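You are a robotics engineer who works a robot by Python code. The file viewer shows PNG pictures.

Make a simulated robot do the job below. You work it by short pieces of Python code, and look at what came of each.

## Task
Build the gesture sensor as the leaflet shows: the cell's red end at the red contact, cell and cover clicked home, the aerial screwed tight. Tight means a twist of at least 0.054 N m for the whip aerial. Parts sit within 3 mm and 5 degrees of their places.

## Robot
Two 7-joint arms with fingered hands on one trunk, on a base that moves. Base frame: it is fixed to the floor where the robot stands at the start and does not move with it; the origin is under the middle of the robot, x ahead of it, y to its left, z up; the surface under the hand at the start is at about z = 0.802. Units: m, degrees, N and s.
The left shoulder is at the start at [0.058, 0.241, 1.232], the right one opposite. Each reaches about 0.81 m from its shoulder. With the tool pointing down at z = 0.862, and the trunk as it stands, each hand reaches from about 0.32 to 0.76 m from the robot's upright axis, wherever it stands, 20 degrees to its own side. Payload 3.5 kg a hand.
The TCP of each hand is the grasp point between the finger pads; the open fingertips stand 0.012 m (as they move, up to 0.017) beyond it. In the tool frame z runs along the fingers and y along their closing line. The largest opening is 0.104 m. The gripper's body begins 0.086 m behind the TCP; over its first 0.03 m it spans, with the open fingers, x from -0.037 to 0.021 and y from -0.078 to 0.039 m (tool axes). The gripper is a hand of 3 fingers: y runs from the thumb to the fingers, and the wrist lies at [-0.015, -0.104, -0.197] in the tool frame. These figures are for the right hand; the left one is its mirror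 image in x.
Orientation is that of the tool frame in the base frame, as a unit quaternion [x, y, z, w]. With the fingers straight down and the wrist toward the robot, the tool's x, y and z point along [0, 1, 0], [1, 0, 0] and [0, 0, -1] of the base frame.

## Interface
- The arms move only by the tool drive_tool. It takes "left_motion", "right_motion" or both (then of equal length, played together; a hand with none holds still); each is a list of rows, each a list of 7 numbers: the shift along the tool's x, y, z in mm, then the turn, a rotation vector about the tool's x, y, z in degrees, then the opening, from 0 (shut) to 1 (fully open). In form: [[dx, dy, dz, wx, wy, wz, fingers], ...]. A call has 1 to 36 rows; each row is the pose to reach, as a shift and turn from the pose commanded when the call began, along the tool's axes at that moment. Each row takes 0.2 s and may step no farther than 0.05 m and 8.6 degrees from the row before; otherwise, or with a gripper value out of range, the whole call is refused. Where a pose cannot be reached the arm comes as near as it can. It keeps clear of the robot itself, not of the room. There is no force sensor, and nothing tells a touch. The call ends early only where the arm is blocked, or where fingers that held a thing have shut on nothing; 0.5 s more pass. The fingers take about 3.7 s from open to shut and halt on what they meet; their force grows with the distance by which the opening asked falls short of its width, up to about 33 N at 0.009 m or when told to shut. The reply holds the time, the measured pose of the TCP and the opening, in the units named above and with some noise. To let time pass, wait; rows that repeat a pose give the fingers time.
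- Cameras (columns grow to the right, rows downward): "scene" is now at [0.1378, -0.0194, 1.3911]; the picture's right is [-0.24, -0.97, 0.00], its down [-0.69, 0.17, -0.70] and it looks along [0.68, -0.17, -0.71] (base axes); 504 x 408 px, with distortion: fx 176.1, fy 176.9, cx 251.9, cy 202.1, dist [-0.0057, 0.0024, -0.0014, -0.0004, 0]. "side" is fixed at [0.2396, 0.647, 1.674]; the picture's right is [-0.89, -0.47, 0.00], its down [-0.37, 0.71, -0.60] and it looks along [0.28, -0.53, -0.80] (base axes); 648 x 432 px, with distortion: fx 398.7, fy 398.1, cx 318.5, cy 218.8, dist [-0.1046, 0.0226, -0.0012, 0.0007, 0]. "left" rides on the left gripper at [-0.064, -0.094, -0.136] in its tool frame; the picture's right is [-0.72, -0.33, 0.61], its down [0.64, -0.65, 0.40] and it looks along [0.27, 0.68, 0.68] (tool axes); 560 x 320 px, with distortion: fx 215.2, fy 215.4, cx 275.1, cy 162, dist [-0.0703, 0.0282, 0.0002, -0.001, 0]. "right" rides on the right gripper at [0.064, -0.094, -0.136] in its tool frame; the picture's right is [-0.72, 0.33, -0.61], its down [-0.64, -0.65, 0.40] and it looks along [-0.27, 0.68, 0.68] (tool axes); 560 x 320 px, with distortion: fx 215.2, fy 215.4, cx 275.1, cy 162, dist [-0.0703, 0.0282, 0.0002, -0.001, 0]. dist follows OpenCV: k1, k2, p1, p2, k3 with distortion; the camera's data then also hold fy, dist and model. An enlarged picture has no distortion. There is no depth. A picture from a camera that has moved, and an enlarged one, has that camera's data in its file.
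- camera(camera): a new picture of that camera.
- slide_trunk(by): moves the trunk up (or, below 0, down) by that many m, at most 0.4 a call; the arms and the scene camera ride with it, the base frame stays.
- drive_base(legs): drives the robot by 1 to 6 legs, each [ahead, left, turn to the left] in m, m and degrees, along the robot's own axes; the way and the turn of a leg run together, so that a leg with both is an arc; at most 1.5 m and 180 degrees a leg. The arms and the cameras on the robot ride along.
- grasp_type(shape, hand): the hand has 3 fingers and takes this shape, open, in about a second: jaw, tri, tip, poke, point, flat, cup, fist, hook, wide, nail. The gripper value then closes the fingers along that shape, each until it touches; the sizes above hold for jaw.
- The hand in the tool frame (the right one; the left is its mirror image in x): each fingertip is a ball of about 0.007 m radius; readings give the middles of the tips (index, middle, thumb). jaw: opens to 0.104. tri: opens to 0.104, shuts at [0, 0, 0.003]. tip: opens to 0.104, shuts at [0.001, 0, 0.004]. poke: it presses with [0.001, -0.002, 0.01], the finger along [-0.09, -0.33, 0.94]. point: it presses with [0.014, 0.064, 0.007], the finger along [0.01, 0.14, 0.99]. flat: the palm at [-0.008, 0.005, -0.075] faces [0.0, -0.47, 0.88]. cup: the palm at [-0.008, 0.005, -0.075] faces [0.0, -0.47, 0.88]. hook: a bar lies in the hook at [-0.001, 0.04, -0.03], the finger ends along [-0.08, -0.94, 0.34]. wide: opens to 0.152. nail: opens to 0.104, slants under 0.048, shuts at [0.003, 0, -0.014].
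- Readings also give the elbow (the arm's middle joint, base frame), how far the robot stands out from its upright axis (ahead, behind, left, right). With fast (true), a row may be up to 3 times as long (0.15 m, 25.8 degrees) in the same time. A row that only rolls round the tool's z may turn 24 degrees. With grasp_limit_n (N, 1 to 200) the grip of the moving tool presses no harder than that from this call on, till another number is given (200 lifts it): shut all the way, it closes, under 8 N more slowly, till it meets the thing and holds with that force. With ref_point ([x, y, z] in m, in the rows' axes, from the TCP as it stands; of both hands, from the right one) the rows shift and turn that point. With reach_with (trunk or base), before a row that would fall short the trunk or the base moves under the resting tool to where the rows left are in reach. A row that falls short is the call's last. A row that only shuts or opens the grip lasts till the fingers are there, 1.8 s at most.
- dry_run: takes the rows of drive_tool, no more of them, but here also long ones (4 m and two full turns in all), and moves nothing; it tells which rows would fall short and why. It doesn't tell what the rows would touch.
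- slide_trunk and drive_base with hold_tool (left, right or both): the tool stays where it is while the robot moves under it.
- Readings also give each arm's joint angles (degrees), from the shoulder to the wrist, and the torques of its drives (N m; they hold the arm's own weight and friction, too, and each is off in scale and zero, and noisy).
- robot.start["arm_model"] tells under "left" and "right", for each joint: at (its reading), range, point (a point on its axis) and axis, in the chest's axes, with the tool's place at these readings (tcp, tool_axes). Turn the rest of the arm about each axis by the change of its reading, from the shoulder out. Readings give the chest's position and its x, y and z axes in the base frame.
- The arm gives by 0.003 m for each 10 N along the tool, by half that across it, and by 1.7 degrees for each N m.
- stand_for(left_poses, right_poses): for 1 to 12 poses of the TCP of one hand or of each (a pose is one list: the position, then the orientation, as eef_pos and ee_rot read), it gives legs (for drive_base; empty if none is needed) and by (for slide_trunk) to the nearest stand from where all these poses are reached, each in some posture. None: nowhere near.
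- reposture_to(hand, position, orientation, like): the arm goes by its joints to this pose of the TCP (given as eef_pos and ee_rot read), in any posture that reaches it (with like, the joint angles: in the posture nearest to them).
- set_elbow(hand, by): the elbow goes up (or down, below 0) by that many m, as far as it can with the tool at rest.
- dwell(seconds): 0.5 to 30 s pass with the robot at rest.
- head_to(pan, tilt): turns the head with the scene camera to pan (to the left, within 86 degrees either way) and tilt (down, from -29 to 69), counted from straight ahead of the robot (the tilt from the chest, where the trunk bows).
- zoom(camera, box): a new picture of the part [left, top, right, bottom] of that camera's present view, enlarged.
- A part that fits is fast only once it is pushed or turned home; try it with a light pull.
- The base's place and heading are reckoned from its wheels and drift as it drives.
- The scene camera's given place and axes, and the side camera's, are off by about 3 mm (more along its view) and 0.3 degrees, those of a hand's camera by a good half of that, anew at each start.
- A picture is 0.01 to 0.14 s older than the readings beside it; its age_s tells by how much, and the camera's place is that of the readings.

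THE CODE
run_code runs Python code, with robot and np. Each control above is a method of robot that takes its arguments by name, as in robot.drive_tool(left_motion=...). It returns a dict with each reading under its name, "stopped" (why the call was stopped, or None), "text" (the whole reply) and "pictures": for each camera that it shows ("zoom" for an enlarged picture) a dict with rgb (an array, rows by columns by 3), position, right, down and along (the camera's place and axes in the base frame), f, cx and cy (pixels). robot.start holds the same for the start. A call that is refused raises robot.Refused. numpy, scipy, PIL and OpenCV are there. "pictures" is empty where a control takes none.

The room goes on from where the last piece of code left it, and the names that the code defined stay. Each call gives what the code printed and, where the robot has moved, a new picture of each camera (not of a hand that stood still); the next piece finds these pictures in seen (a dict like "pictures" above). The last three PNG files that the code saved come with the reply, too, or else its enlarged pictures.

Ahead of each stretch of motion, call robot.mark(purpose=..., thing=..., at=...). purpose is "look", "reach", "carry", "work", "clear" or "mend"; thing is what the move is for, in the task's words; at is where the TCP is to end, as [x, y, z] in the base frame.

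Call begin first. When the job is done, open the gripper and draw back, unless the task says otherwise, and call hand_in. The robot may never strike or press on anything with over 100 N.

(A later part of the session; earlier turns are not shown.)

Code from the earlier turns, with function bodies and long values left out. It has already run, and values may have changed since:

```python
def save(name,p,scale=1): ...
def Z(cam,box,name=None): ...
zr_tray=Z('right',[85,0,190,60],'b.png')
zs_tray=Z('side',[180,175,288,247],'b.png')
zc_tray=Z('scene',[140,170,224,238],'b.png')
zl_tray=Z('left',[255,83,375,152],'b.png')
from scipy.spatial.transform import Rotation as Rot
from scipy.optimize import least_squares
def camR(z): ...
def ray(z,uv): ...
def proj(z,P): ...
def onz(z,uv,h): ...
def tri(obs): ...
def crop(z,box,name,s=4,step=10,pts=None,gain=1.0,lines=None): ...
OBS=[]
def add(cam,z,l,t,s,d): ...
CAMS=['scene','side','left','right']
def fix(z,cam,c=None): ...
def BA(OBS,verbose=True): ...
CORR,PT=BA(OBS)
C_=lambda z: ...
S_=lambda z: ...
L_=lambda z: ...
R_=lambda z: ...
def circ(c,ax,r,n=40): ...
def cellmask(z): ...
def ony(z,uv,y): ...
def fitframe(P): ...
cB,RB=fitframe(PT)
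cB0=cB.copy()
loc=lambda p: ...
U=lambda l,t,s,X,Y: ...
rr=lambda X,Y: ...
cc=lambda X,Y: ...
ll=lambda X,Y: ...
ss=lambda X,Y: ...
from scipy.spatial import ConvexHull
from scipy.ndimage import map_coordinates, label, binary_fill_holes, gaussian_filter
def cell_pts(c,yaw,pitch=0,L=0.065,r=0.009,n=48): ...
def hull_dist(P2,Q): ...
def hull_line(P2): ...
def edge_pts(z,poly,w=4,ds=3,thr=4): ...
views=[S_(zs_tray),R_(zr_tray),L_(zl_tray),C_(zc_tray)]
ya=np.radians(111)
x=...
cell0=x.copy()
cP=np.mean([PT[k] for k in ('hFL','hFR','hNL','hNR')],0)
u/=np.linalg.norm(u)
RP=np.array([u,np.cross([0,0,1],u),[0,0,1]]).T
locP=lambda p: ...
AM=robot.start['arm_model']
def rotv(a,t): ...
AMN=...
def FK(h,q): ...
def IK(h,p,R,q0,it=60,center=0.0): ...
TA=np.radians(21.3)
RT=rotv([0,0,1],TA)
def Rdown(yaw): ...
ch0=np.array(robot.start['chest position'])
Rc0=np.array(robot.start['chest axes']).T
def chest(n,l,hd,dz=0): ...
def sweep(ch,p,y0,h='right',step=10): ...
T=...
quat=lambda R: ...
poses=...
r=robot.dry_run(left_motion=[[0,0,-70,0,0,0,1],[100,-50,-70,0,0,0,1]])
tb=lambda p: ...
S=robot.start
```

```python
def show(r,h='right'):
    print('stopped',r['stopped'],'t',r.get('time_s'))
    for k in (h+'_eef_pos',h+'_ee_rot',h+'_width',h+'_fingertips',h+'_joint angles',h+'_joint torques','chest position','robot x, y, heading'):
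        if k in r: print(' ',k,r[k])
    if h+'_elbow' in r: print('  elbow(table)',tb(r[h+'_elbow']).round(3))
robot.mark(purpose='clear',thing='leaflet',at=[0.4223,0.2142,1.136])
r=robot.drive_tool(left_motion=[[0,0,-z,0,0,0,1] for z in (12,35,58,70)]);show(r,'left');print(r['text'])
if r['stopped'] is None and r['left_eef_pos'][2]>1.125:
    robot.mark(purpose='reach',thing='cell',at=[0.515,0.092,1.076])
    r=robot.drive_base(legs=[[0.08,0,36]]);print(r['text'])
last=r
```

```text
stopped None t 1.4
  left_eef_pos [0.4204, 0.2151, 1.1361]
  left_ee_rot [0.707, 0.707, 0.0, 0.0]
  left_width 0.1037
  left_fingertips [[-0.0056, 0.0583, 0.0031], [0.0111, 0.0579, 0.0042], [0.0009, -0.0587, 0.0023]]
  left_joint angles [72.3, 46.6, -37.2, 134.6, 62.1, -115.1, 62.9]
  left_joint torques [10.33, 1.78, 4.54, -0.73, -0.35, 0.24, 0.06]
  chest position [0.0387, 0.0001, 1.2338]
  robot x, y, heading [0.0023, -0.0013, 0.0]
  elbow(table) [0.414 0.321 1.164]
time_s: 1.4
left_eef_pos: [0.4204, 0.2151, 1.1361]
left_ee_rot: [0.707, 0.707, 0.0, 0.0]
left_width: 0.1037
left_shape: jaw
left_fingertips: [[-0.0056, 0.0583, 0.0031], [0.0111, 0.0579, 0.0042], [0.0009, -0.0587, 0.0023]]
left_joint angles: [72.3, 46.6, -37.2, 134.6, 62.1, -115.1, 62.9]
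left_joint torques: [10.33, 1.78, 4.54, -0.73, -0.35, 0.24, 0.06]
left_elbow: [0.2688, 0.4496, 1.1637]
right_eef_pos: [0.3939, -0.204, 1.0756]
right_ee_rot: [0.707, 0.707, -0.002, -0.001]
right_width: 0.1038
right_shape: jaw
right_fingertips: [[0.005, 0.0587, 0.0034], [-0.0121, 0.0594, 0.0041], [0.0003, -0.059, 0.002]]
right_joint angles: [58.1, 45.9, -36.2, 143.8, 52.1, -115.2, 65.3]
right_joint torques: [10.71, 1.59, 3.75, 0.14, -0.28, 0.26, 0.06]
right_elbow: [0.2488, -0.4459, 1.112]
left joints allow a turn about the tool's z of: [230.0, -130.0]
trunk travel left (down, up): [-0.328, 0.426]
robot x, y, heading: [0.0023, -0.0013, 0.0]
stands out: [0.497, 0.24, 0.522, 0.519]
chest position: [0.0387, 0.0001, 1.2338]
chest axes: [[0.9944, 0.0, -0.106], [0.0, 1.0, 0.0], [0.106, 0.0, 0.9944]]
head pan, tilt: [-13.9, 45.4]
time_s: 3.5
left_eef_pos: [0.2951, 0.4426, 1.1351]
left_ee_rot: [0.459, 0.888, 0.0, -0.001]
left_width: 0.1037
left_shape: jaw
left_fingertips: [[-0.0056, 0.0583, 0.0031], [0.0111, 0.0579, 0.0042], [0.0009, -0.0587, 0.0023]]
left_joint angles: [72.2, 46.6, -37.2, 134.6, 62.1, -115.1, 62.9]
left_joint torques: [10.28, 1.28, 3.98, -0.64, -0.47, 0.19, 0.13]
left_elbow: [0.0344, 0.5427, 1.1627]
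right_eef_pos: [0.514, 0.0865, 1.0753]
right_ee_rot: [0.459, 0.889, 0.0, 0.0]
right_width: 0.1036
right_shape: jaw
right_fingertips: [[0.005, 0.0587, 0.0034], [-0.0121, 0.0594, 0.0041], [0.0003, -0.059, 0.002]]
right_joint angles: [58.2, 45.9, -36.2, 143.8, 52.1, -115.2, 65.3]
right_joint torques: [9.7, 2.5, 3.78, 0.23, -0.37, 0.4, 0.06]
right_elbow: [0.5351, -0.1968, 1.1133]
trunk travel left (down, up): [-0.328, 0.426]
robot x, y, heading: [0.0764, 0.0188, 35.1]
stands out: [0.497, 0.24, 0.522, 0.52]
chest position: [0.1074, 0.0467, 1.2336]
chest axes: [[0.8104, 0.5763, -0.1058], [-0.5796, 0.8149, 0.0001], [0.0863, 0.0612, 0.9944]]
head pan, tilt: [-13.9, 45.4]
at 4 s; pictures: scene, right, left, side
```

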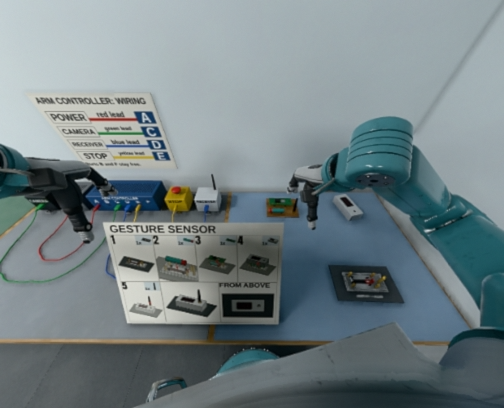

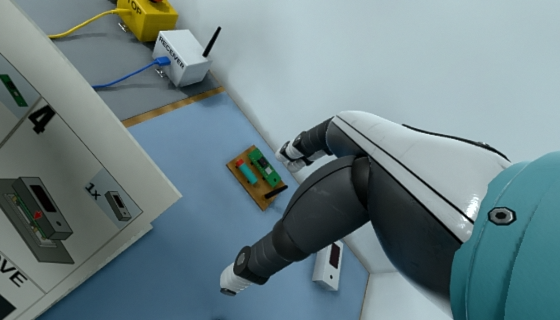

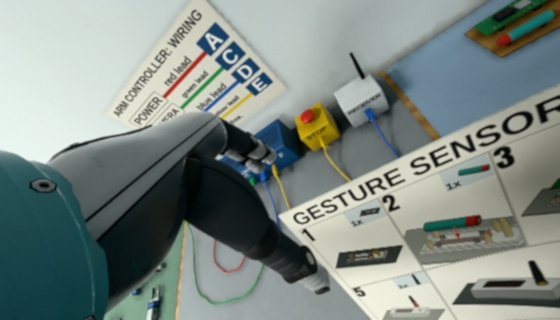

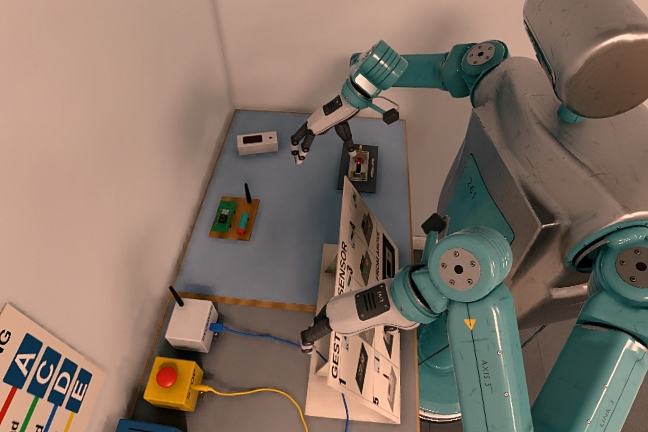

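```python
z=Z('scene',[100,215,290,330]);save('a.png',z,2)
z=Z('scene',[105,228,185,292]);save('b.png',z,2)
z=Z('right',[0,50,140,270]);save('c.png',z,2)
n_c_base=Z('scene',[325,250,409,318]);n_c_tray=Z('scene',[240,172,324,240]);n_c_cov=Z('scene',[306,172,390,240])
n_r_tray=Z('right',[195,142,320,214]);n_r_cov=Z('right',[275,236,380,296]);n_l_tray=Z('left',[455,0,560,60]);n_s_base=Z('side',[305,130,413,202])
r=robot.camera(camera='right');print(r['text'],r.keys())
```

```text
taken dict_keys(['stopped', 'text', 'taken', 'pictures'])
at 4 s; pictures: a.png, b.png, c.png
```

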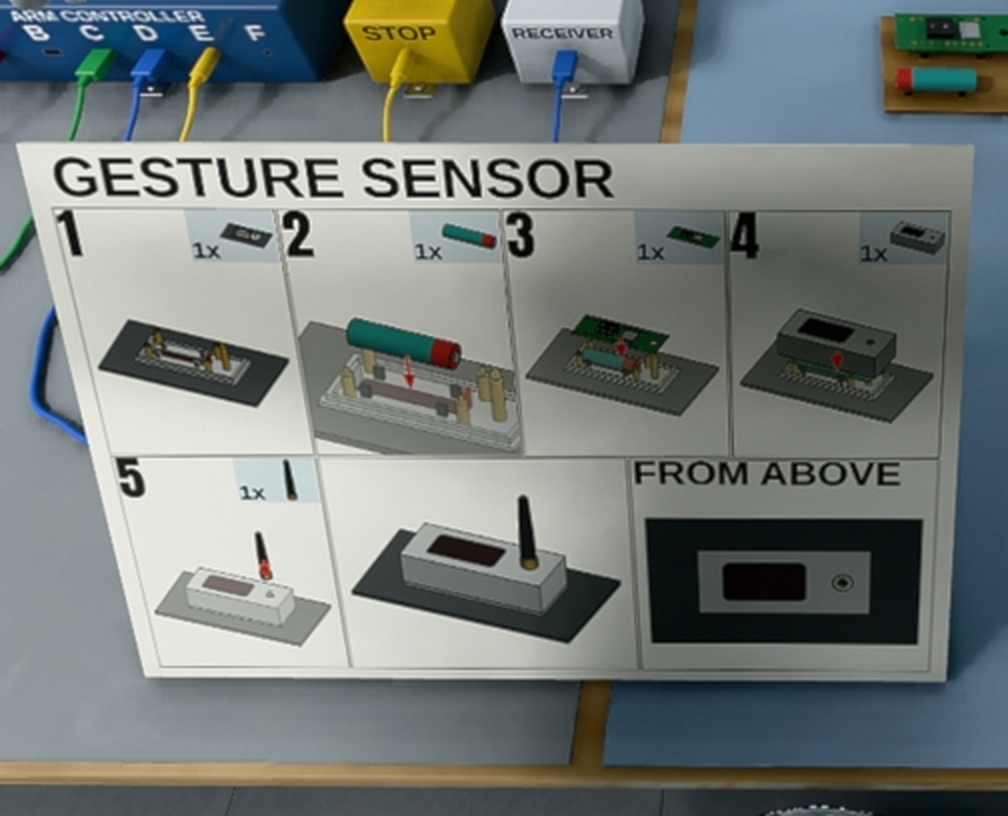

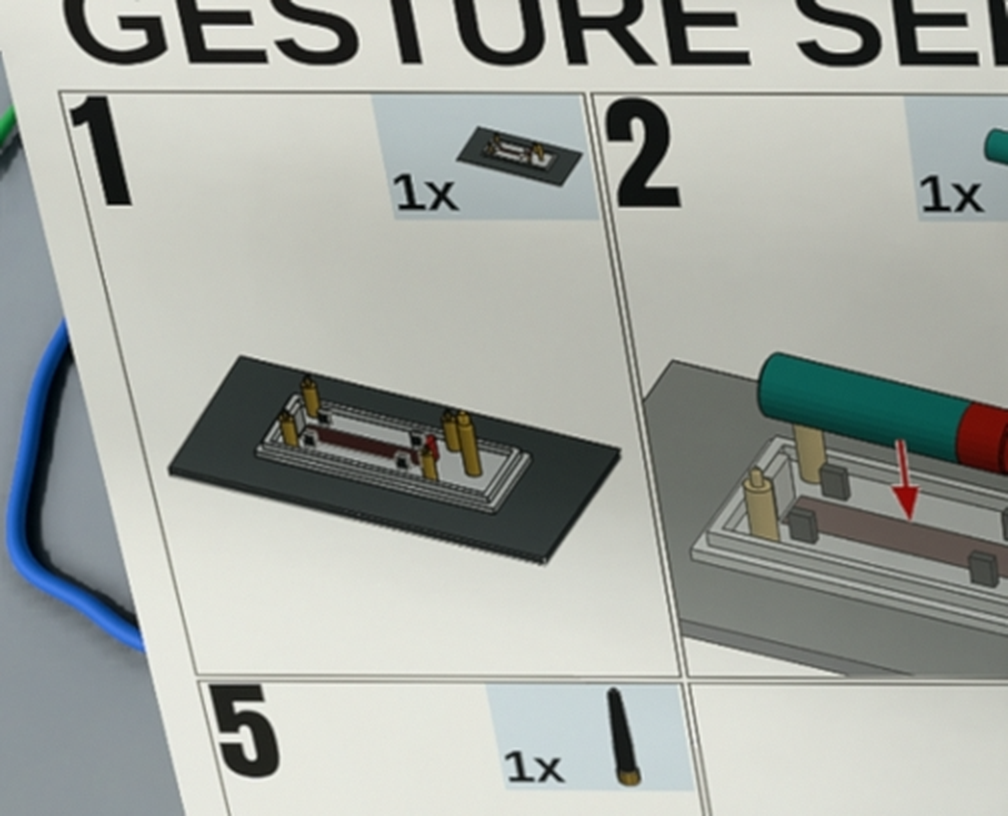

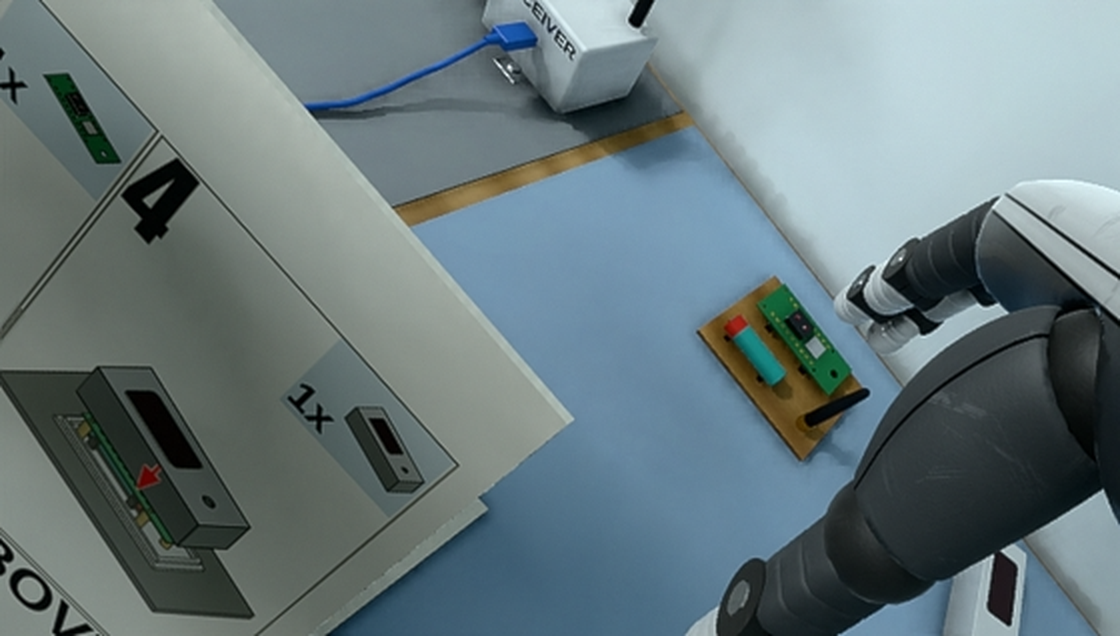

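```python
allP=np.array(list(PT.values()))
crop(n_c_base,(90,100,390,290),'a.png',4,pts=proj(C_(n_c_base),allP),gain=1.3)
crop(n_r_tray,(120,0,440,318),'b.png',3.5,pts=proj(R_(n_r_tray),allP),gain=1.5)
crop(n_c_tray,(140,130,370,290),'c.png',5,pts=proj(C_(n_c_tray),allP),gain=1.5)
```

```text
at 4 s; pictures: a.png, b.png, c.png
```

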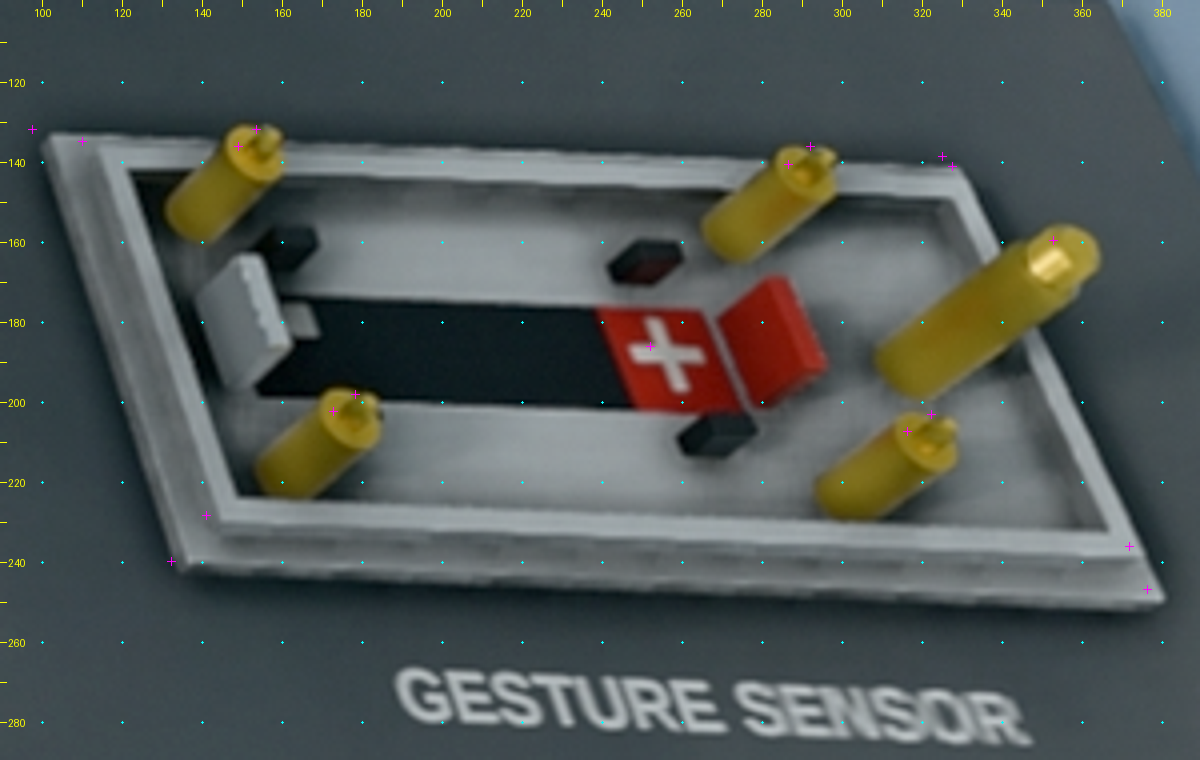

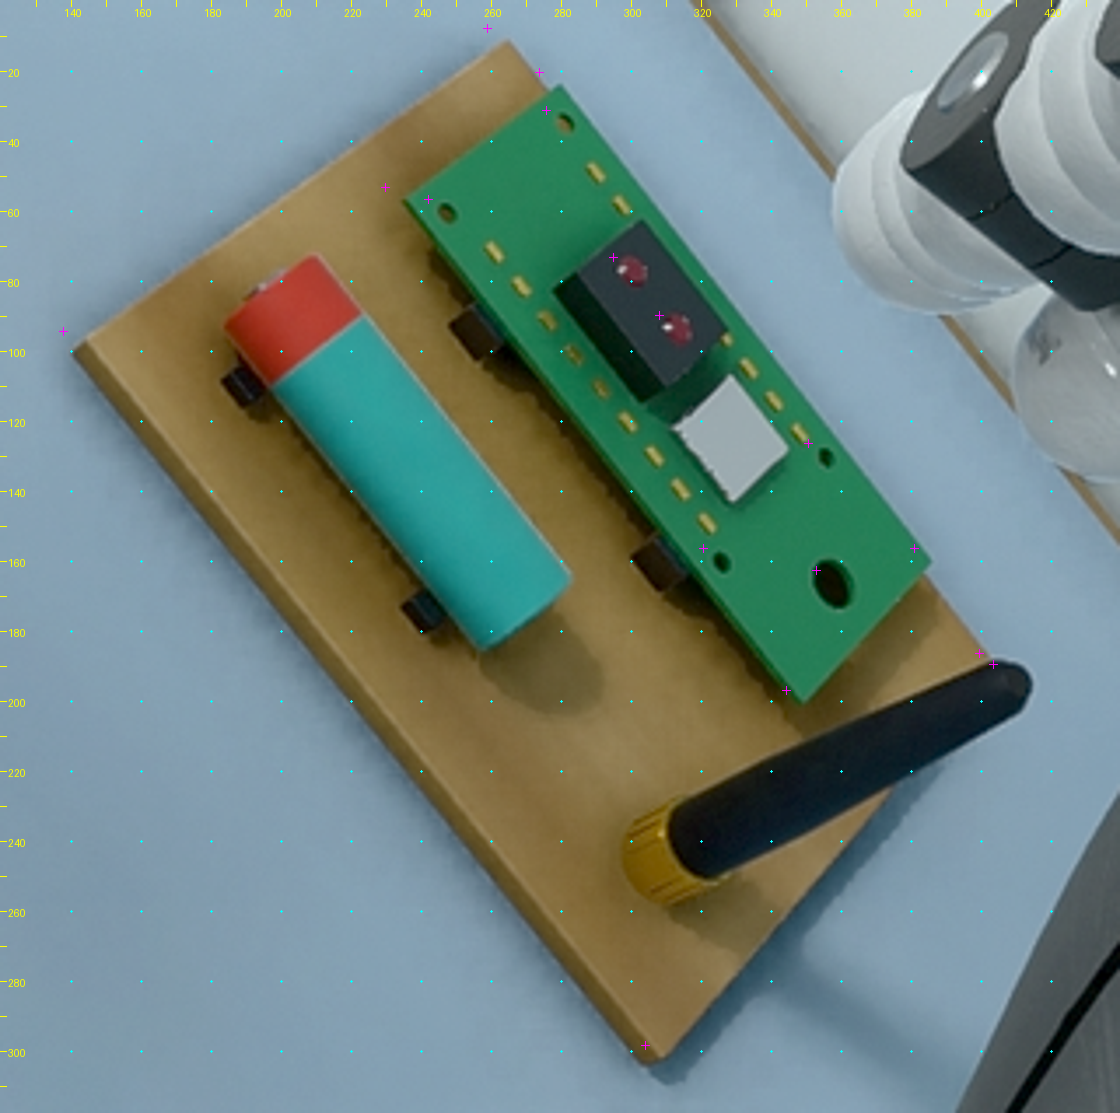

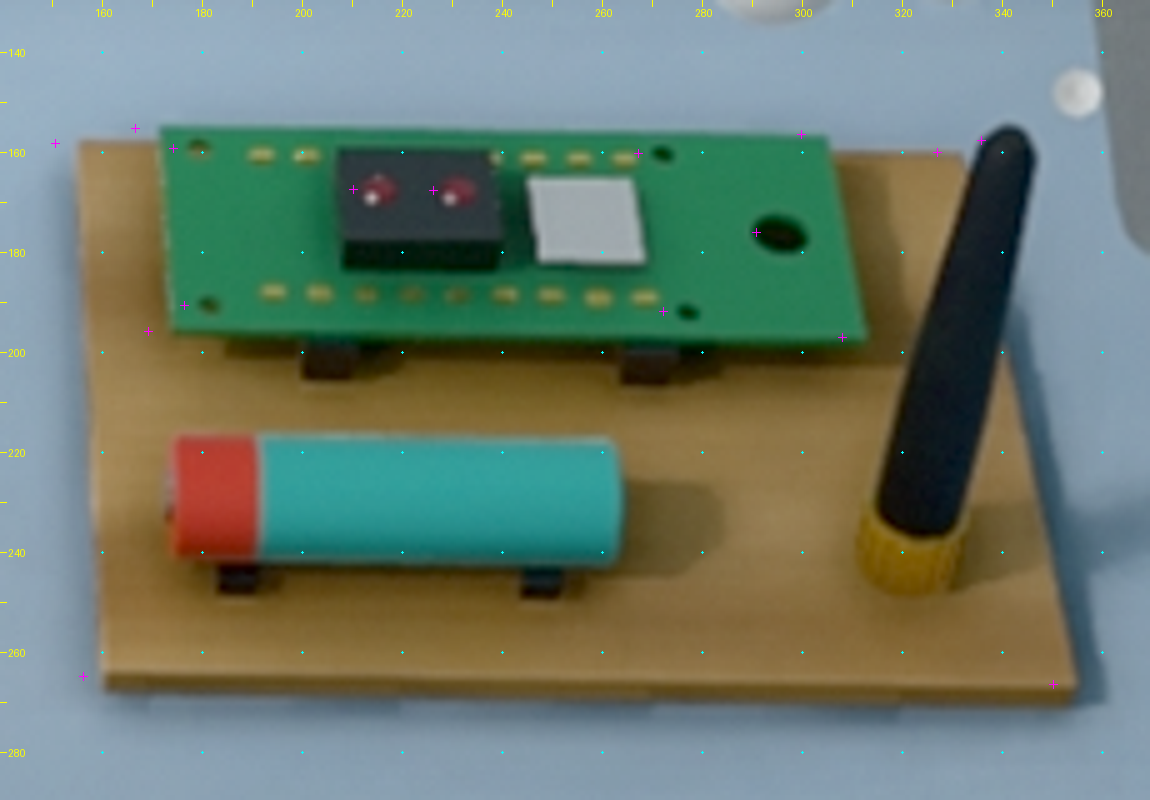

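```python
OLD={id(o[1]) for o in OBS}
add('scene',n_c_base,90,100,4,dict(pFL=(255,154),pNL=(351,419),pFR=(806,173),pNR=(926,442),stud=(1070,254),plus=(667,354),fFL=(49,133),fNL=(187,565),fNR=(1165,598),rNL=(221,521),rNR=(1143,556),rFR=(962,166)))
add('right',n_r_tray,120,0,3.5,dict(bFL=(560,84),bFR=(932,562),bNR=(804,702),bNL=(404,199),hFL=(565,123),hNL=(447,212),hFR=(826,457),hNR=(721,562),hB=(833,583),lL=(632,270),lR=(677,329),tFL=(507,39),tNL=(84,341),tNR=(663,1058),atip=(1012,682)))
add('scene',n_c_tray,140,130,5,dict(bFL=(160,126),bFR=(827,136),bNR=(867,340),bNL=(171,331),hFL=(198,147),hNL=(208,304),hFR=(663,153),hNR=(688,312),hB=(780,233),lL=(377,189),lR=(458,190),tFL=(78,141),tNL=(104,675),tNR=(1076,687),atip=(1008,143)))
DR=np.zeros(3)
def drift(z,d=None):
    d=DR if d is None else d
    Rz=rotv([0,0,1],d[2]);z2=dict(z);z2['position']=Rz@np.array(z['position'])+[d[0],d[1],0]
    for k in ('right','down','along'): z2[k]=Rz@np.array(z[k])
    return z2
def BA2(OBS):
    names=sorted({o[2] for o in OBS if sum(p[2]==o[2] for p in OBS)>1})
    O=[o for o in OBS if o[2] in names]
    P0=np.array([tri([(o[1],o[3]) for o in O if o[2]==n])[0] for n in names])
    zs={}
    for o in O: zs.setdefault(id(o[1]),[o[0],o[1],[],[]]); zs[id(o[1])][2].append(names.index(o[2])); zs[id(o[1])][3].append(o[3])
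    def f(x):
        C=x[:24].reshape(4,6);d=x[24:27];P=x[27:].reshape(-1,3);r=[]
        for cam,z,idx,uv in zs.values():
            zz=fix(z,cam,C[CAMS.index(cam)])
            if id(z) in OLD or cam=='side': zz=drift(zz,d)
            dist=np.linalg.norm(P[idx].mean(0)-z['position']);sig=np.hypot(0.45,0.00015*z['f']/dist)
            r.append((proj(zz,P[idx])-np.array(uv)).ravel()/sig)
        for i,c in enumerate(CAMS):
            k=1 if i<2 else 0.55
            r.append(C[i]/(k*np.array([.002,.002,.004,.0035,.0035,.0035])))
        return np.concatenate(r)
    s=least_squares(f,np.r_[np.zeros(27),P0.ravel()],x_scale=0.001,loss='soft_l1')
    C=s.x[:24].reshape(4,6)
    print('rms',np.sqrt(np.mean(s.fun[:-24]**2))); print(np.c_[C[:,:3]*1000,np.degrees(C[:,3:])].round(2),s.x[24:26]*1000,np.degrees(s.x[26]))
    return {c:C[i] for i,c in enumerate(CAMS)},s.x[24:27],dict(zip(names,s.x[27:].reshape(-1,3)))
cell_in_tray=locP(cell0[:3])/1000;cell_dyaw=cell0[3]-np.arctan2(RP[1,0],RP[0,0]);cell_dz=cell0[2]-cP[2]
def update():
    global CORR,DR,PT,cB,RB,cB0,cP,RP,yawB,yawP
    CORR,DR,PT=BA2(OBS)
    cB,RB=fitframe(PT);cB0=cB*[1,1,0]
    cP=np.mean([PT[k] for k in ('hFL','hFR','hNL','hNR')],0);u=PT['bFR']+PT['bNR']-PT['bFL']-PT['bNL']+PT['hFR']+PT['hNR']-PT['hFL']-PT['hNL'];u[2]=0;u/=np.linalg.norm(u);RP=np.array([u,np.cross([0,0,1],u),[0,0,1]]).T
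    yawB=np.degrees(np.arctan2(RB[1,1],RB[0,1]));yawP=np.degrees(np.arctan2(RP[1,1],RP[0,1]))
    print('base',cB,yawB,'board',cP,yawP)
update()
S_=lambda z:drift(fix(z,'side'))
cellC=cP+RP@[cell_in_tray[0],cell_in_tray[1],cell_dz];print('cell',cellC)
# ---- motion helpers
from scipy.spatial.transform import Slerp
def meas(r=None):
    r=last if r is None else r
    return np.array(r['right_eef_pos']),Rot.from_quat(r['right_ee_rot']).as_matrix()
cmdP,cmdR=meas();cmdG=1.0
def torow(p,R,g):
    return [*(cmdR.T@(np.array(p)-cmdP)*1000).tolist(),*np.degrees(Rot.from_matrix(cmdR.T@R).as_rotvec()).tolist(),float(g)]
def dry(poses):
    r=robot.dry_run(right_motion=[torow(p[0],p[1],cmdG) for p in poses]);print(r['text']);return r
up=lambda p,d:np.array(p)+[0,0,d]
atz=lambda p,z:np.array([p[0],p[1],z])
cellT=cB+RB@[-0.005,0,0];covC=np.mean([PT[k] for k in ('cFL','cFR','cNL','cNR')],0)
print('cell');dry([(atz(cellC,0.9),Rdown(21)),(atz(cellC,0.822),Rdown(21)),(atz(cellC,0.92),Rdown(21)),(atz((cellC+cellT)/2,0.92),Rdown(90)),(atz(cellT,0.88),Rdown(200)),(atz(cellT,0.826),Rdown(200))])
print('board');dry([(atz(cP,0.92),Rdown(21)),(atz(cP,0.82),Rdown(21)),(atz(cP,0.92),Rdown(21)),(atz(cB,0.9),Rdown(20)),(atz(cB,0.84),Rdown(20))])
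print('cover');dry([(atz(covC,0.88),Rdown(-54)),(atz(covC,0.826),Rdown(-54))])
```

```text
rms 0.649055602625871
[[ 0.05  3.86 -2.54 -0.12 -0.31 -0.17]
 [-0.02 -1.43  1.67 -0.11  0.18  0.1 ]
 [-1.07 -0.01 -0.49 -0.04 -0.06 -0.01]
 [ 0.03  0.27  2.32 -0.07 -0.06  0.06]] [0.7517 0.2829] -0.27297136474271605
base [ 0.5217 -0.1571  0.835 ] 19.692312701862154 board [0.7672 0.1886 0.8175] 20.565823256043217
cell [0.7112 0.1798 0.8171]
cell
every row is in reach
right fingertips at the last pose, as now bent (base frame): [[0.468, -0.179, 0.824], [0.461, -0.163, 0.823], [0.576, -0.133, 0.825]]
board
right hand would fall short: row 4 (row 4: joint 4 at its end (1 is at the shoulder); short by 0.043 m and 0.0 degrees; another posture of the arm reaches the last pose; with reach_with the robot looks for a place from which the rows are in reach)
right fingertips at the last pose, as now bent (base frame): [[0.574, -0.133, 0.838], [0.581, -0.148, 0.837], [0.467, -0.178, 0.839]]
cover
every row is in reach
right fingertips at the last pose, as now bent (base frame): [[0.884, -0.149, 0.823], [0.871, -0.16, 0.822], [0.811, -0.058, 0.824]]
at 4 s; pictures: scene, side
```

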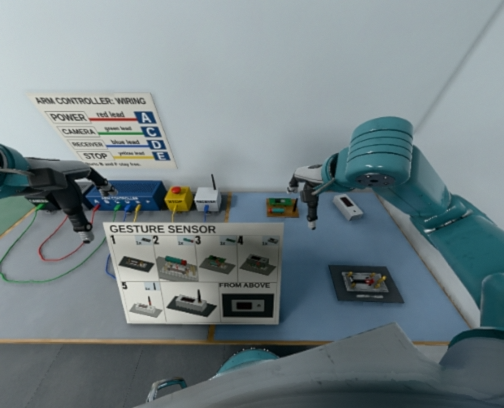

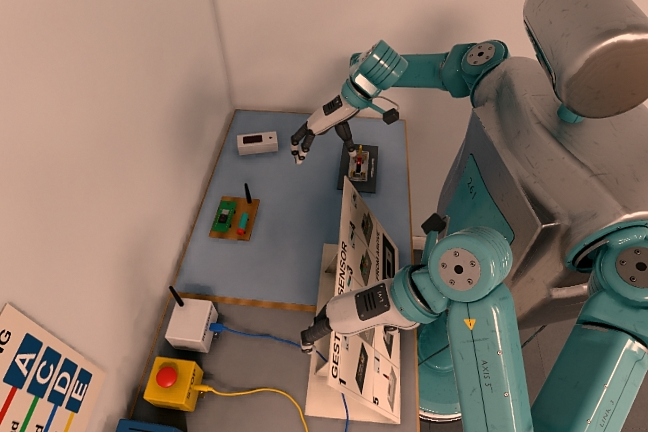

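```python
from scipy.interpolate import CubicSpline, PchipInterpolator
def ease(n,ramp=0.25):
    t=(np.arange(n)+0.5)/n;v=np.minimum(1,np.minimum(t,1-t)/ramp);v=np.sin(v*np.pi/2);s=np.cumsum(v);return s/s[-1]
def yaw_of(R): return np.degrees(np.arctan2(R[1,1],R[0,1]))
def bez(P,s):
    P=[np.array(p,float) for p in P]
    while len(P)>1: P=[(1-s)*a+s*b for a,b in zip(P[:-1],P[1:])]
    return P[0]
def play(poses,quiet=False,**kw):
    global cmdP,cmdR,cmdG,last
    rows=[torow(*p) for p in poses]
    r=robot.drive_tool(right_motion=rows,**kw);last=r
    cmdP,cmdR,cmdG=np.array(poses[-1][0],float),poses[-1][1],poses[-1][2]
    p,R=meas()
    if not quiet: show(r)
    print('  err mm',((p-cmdP)*1000).round(1),'deg',np.degrees(Rot.from_matrix(R@cmdR.T).as_rotvec()).round(2),'w',r['right_width'],'stopped',r['stopped'])
    known=set(robot.start.keys())
    for k in r:
        if k not in known and not quiet: print('  *',k,r[k])
    return r
def line(p,R=None,g=None,n=6,via=(),ramp=0.3,gfast=True):
    R=cmdR if R is None else R;g=cmdG if g is None else g
    sl=Slerp([0,1],Rot.from_matrix([cmdR,R]))
    return [(bez([cmdP,*via,p],s),sl(min(1,s)).as_matrix(),g if gfast else cmdG+(g-cmdG)*(i+1)/n) for i,s in enumerate(ease(n,ramp))]
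yawC=yawP+np.degrees(cell_dyaw)-180;print(yawC)
Rg=Rdown(yawC);pg=cellC+Rg[:,0]*0.0025+[0,0,0.006]
robot.mark(purpose='reach',thing='cell',at=pg.tolist())
r=play(line(up(pg,0.03),Rg,0.30,n=14,via=[atz(cmdP*0.25+pg*0.75,1.07),up(pg,0.12)]))
```

```text
20.758248575972573
stopped None t 6.7
  right_eef_pos [0.7121, 0.1822, 0.8532]
  right_ee_rot [0.568, 0.823, -0.004, 0.0]
  right_width 0.0314
  right_fingertips [[0.0063, 0.0227, 0.0039], [-0.0109, 0.0233, 0.0041], [-0.0001, -0.023, 0.0034]]
  right_joint angles [53.1, 30.9, -54.7, 79.7, 23.3, -69.7, 56.3]
  right_joint torques [14.34, 1.17, 4.24, 2.88, -0.32, 0.38, 0.07]
  chest position [0.1076, 0.0469, 1.2336]
  robot x, y, heading [0.0765, 0.0188, 35.1]
  elbow(table) [ 0.433 -0.301  1.06 ]
  err mm [1.7 0.1 0.1] deg [-0.38  0.26  0.02] w 0.0314 stopped None
  * right joints allow a turn about the tool's z of [70.0, -90.0]
at 7 s; pictures: scene, right, side
```

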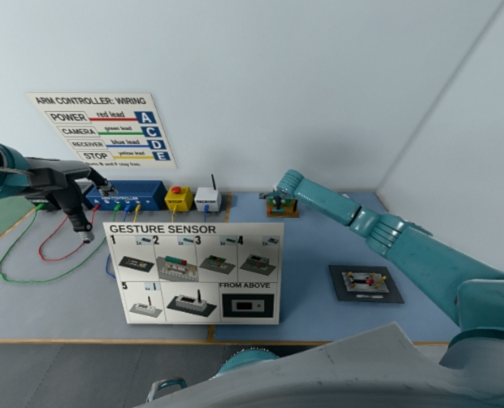

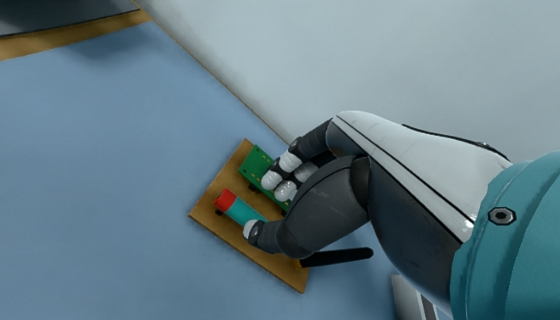

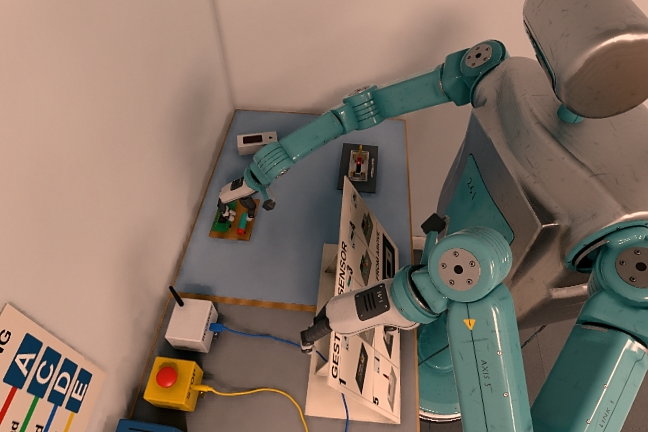

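```python
def tips(r=None):
    r=last if r is None else r;p,R=meas(r);return p+np.array(r['right_fingertips'])@R.T
def ball(z,c,rad=0.007): return proj(z,circ(c,np.array(c)-z['position'],rad))
h1=Z('right',[150,130,400,300]);s1=Z('side',[180,175,288,247]);l1=Z('left',[455,0,560,60])
allP=np.array(list(PT.values()))
cp=cell_pts(cellC,np.radians(yawC+90),0,0.0632,0.0092)
for z,n,b,s in ((R_(h1),'a.png',(80,0,420,318),3.5),(S_(s1),'b.png',(160,40,500,410),3)):
    crop(z,b,n,s,pts=proj(z,allP),lines=[hull_line(proj(z,cp))]+[ball(z,t) for t in tips()],gain=1.4)
```

```text
at 7 s; pictures: a.png, b.png
```

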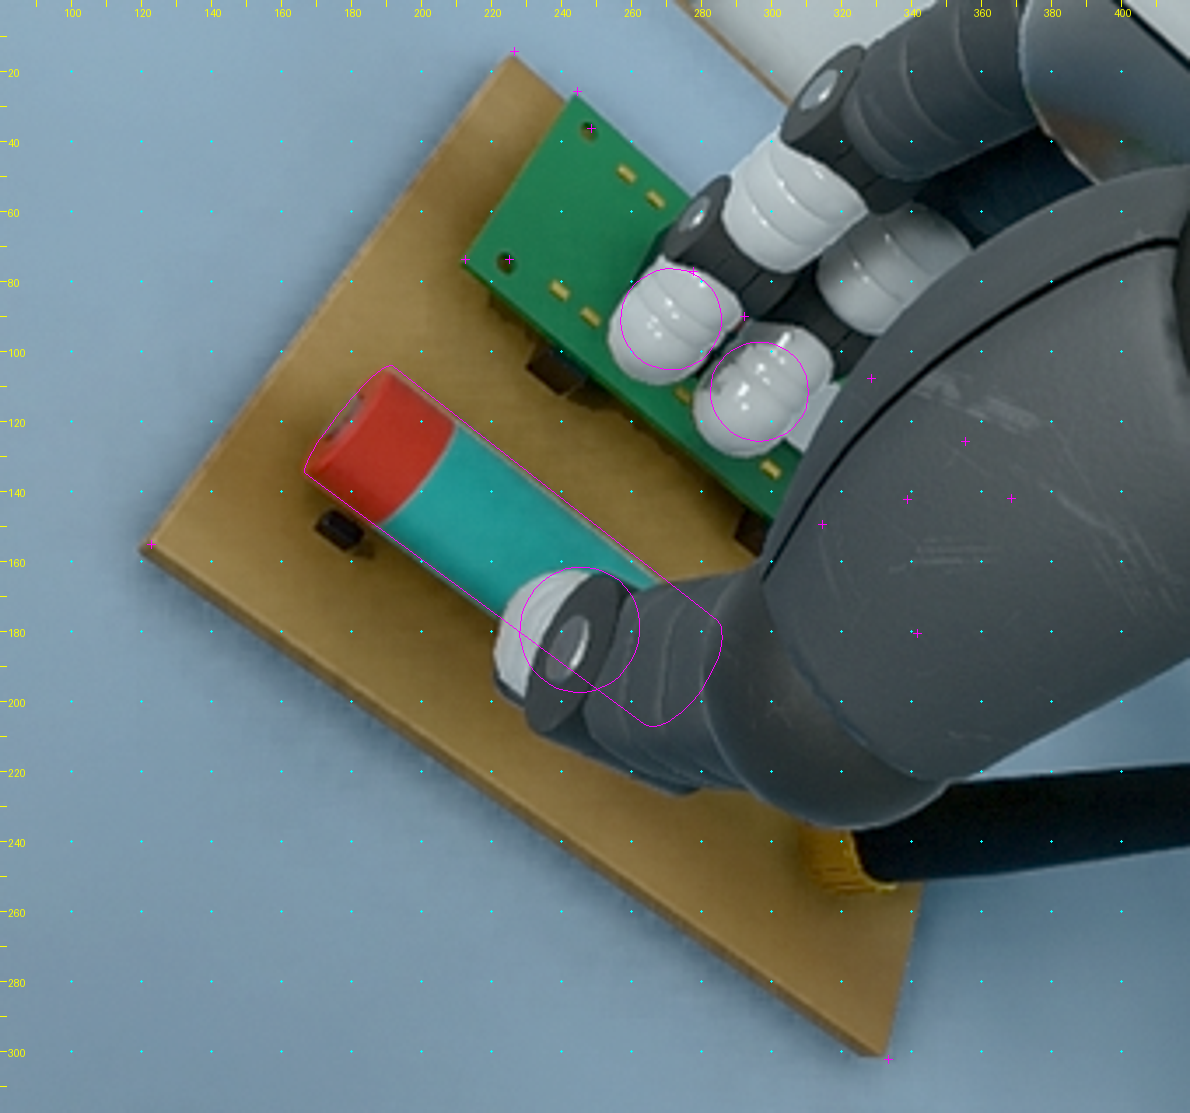

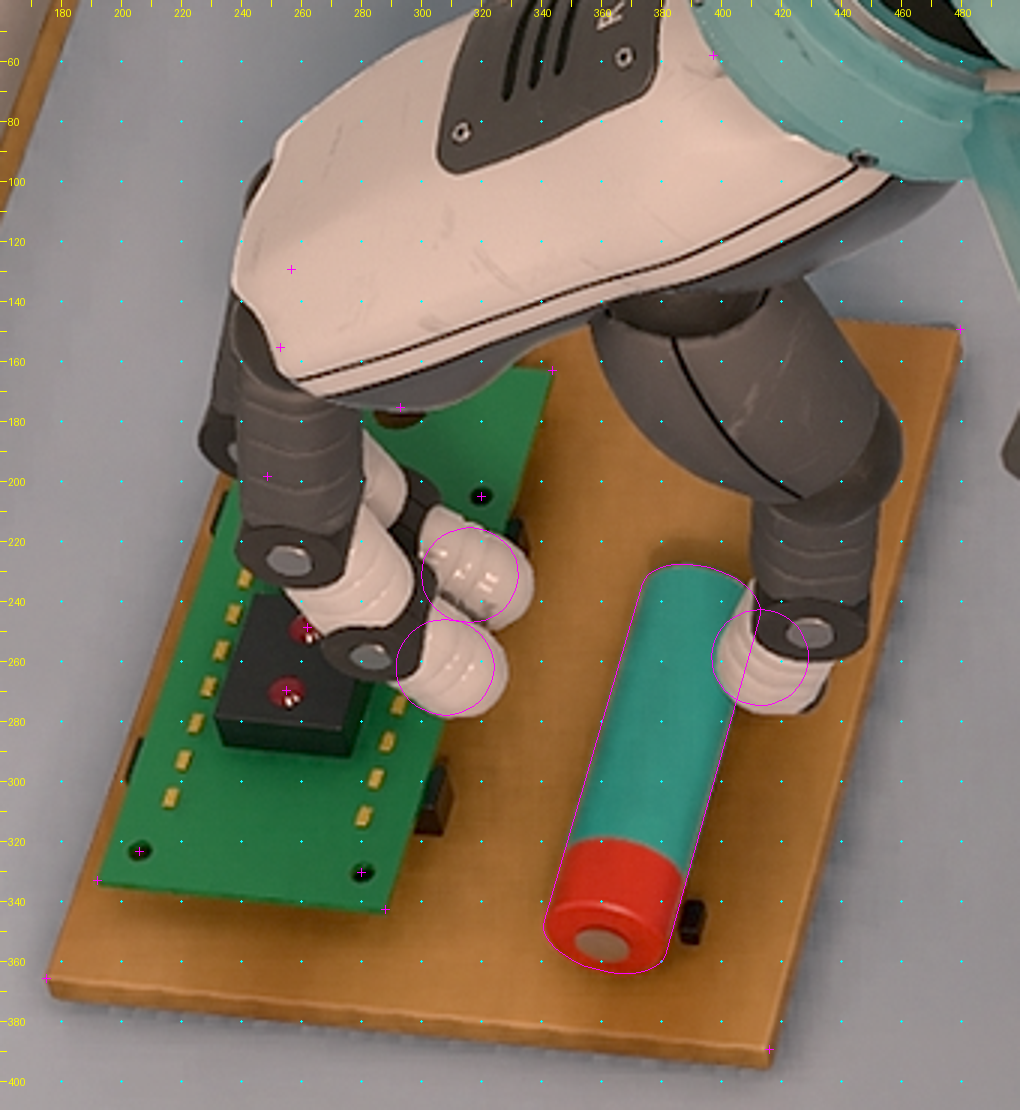

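```python
add('right',h1,80,0,3.5,dict(bFL=(575,94),bNL=(462,263),hFL=(589,131),hNL=(506,262),tFL=(512,55),tNL=(147,545)))
def sync():
    global cmdP,cmdR
    cmdP,cmdR=meas()
sync()
r=play(line(pg,Rg,0.245,n=5),quiet=True)
if np.linalg.norm(meas()[0]-pg)<0.0013:
    r=play([(cmdP,cmdR,0.0)],grasp_limit_n=20)
h=Z('right',[190,150,350,260]);s=Z('side',[180,175,288,247])
for z,n,b,sc in ((R_(h),'a.png',(80,0,480,318),2.5),(S_(s),'b.png',(240,150,500,410),3)):
    crop(z,b,n,sc,pts=proj(z,allP),lines=[hull_line(proj(z,cp))]+[ball(z,t) for t in tips()],gain=1.4)
```

```text
err mm [-1.3  0.6  1. ] deg [0.32 0.06 0.02] w 0.0237 stopped None
at 8 s; pictures: scene, right, side, a.png, b.png
```

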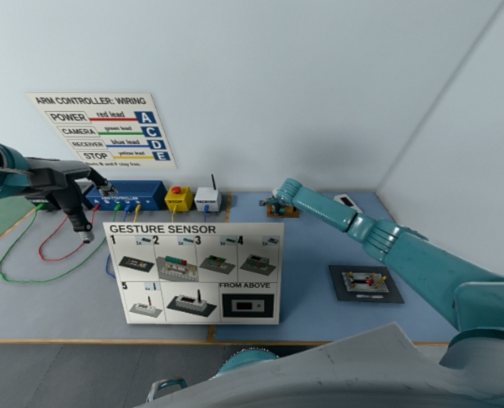

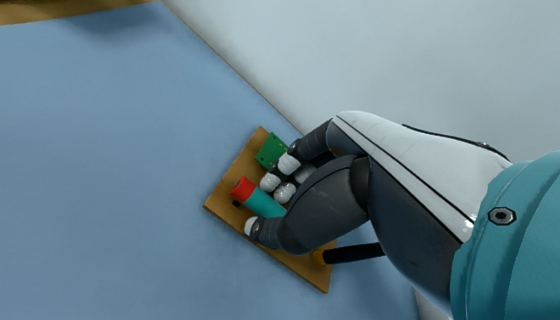

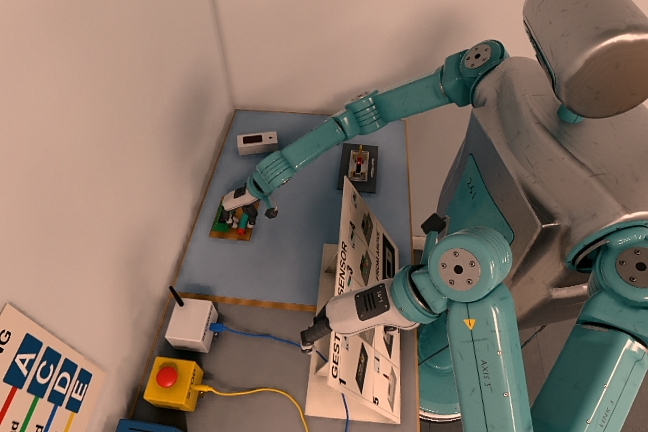

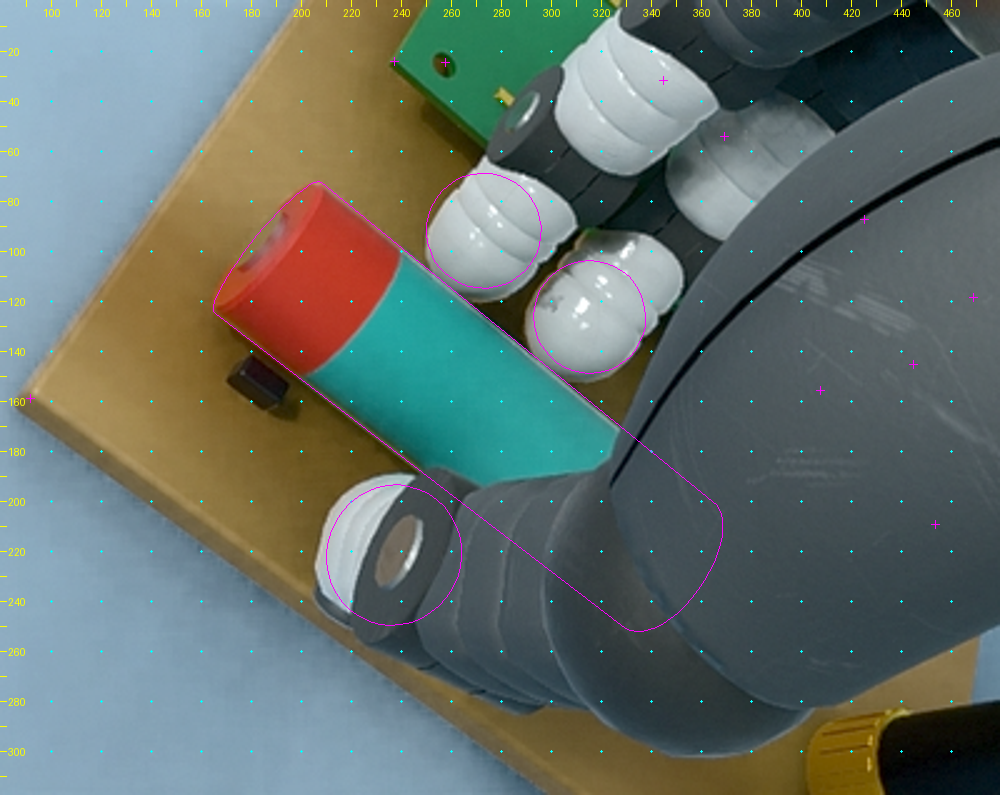

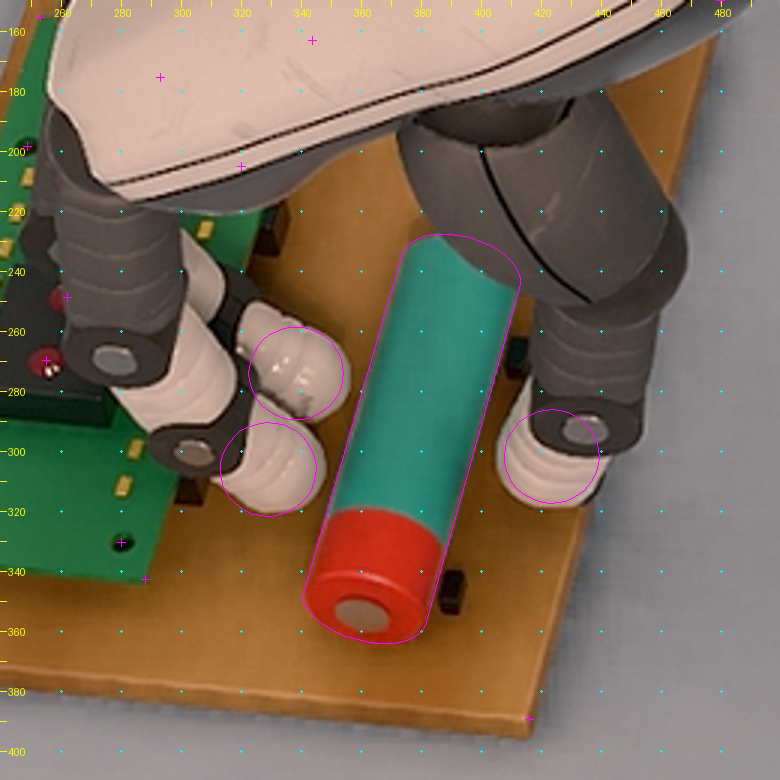

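```python
print(last['right_fingertips'])
Rh=Rot.from_quat([0.568,0.823,-0.004,0]).as_matrix();ph=np.array([0.7121,0.1822,0.8532])
cmdP=up(pg,0.03)+Rg@(Rh.T@(pg-ph));cmdR=Rg@Rh.T@Rg
print((meas()[0]-cmdP)*1000)
pg2=pg+[-0.0003,-0.0005,-0.0008]
r=play([(pg2,Rg,cmdG),(pg2,Rg,0.0)],grasp_limit_n=20)
h=Z('right',[190,150,350,260]);s=Z('side',[180,175,288,247])
for z,n,b,sc in ((R_(h),'a.png',(80,0,480,318),2.5),(S_(s),'b.png',(240,150,500,410),3)):
    crop(z,b,n,sc,pts=proj(z,allP),lines=[hull_line(proj(z,cp))]+[ball(z,t) for t in tips()],gain=1.4)
print(tips())
```

```text
[[0.0068, 0.0204, 0.0044], [-0.011, 0.0204, 0.004], [0.0003, -0.0215, 0.0034]]
[0.3424 0.4488 1.0618]
stopped None t 9.2
  right_eef_pos [0.7097, 0.1814, 0.8237]
  right_ee_rot [0.568, 0.823, 0.0, 0.002]
  right_width 0.013
  right_fingertips [[0.0062, 0.0115, 0.0043], [-0.0118, 0.0134, 0.0036], [-0.0001, -0.0132, 0.003]]
  right_joint angles [51.0, 29.5, -55.3, 75.9, 20.7, -65.2, 57.0]
  right_joint torques [13.57, 1.18, 3.92, 2.7, -0.24, 0.29, 0.06]
  chest position [0.1075, 0.0469, 1.2336]
  robot x, y, heading [0.0765, 0.0188, 35.1]
  elbow(table) [ 0.428 -0.295  1.047]
  err mm [-0.4 -0.2  1.4] deg [-0.13 -0.19  0.02] w 0.013 stopped None
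  * right joints allow a turn about the tool's z of [70.0, -80.0]
[[0.7183 0.1913 0.8194]
 [0.7264 0.1751 0.8202]
 [0.6974 0.1766 0.8207]]
at 9 s; pictures: scene, right, side, a.png, b.png
```

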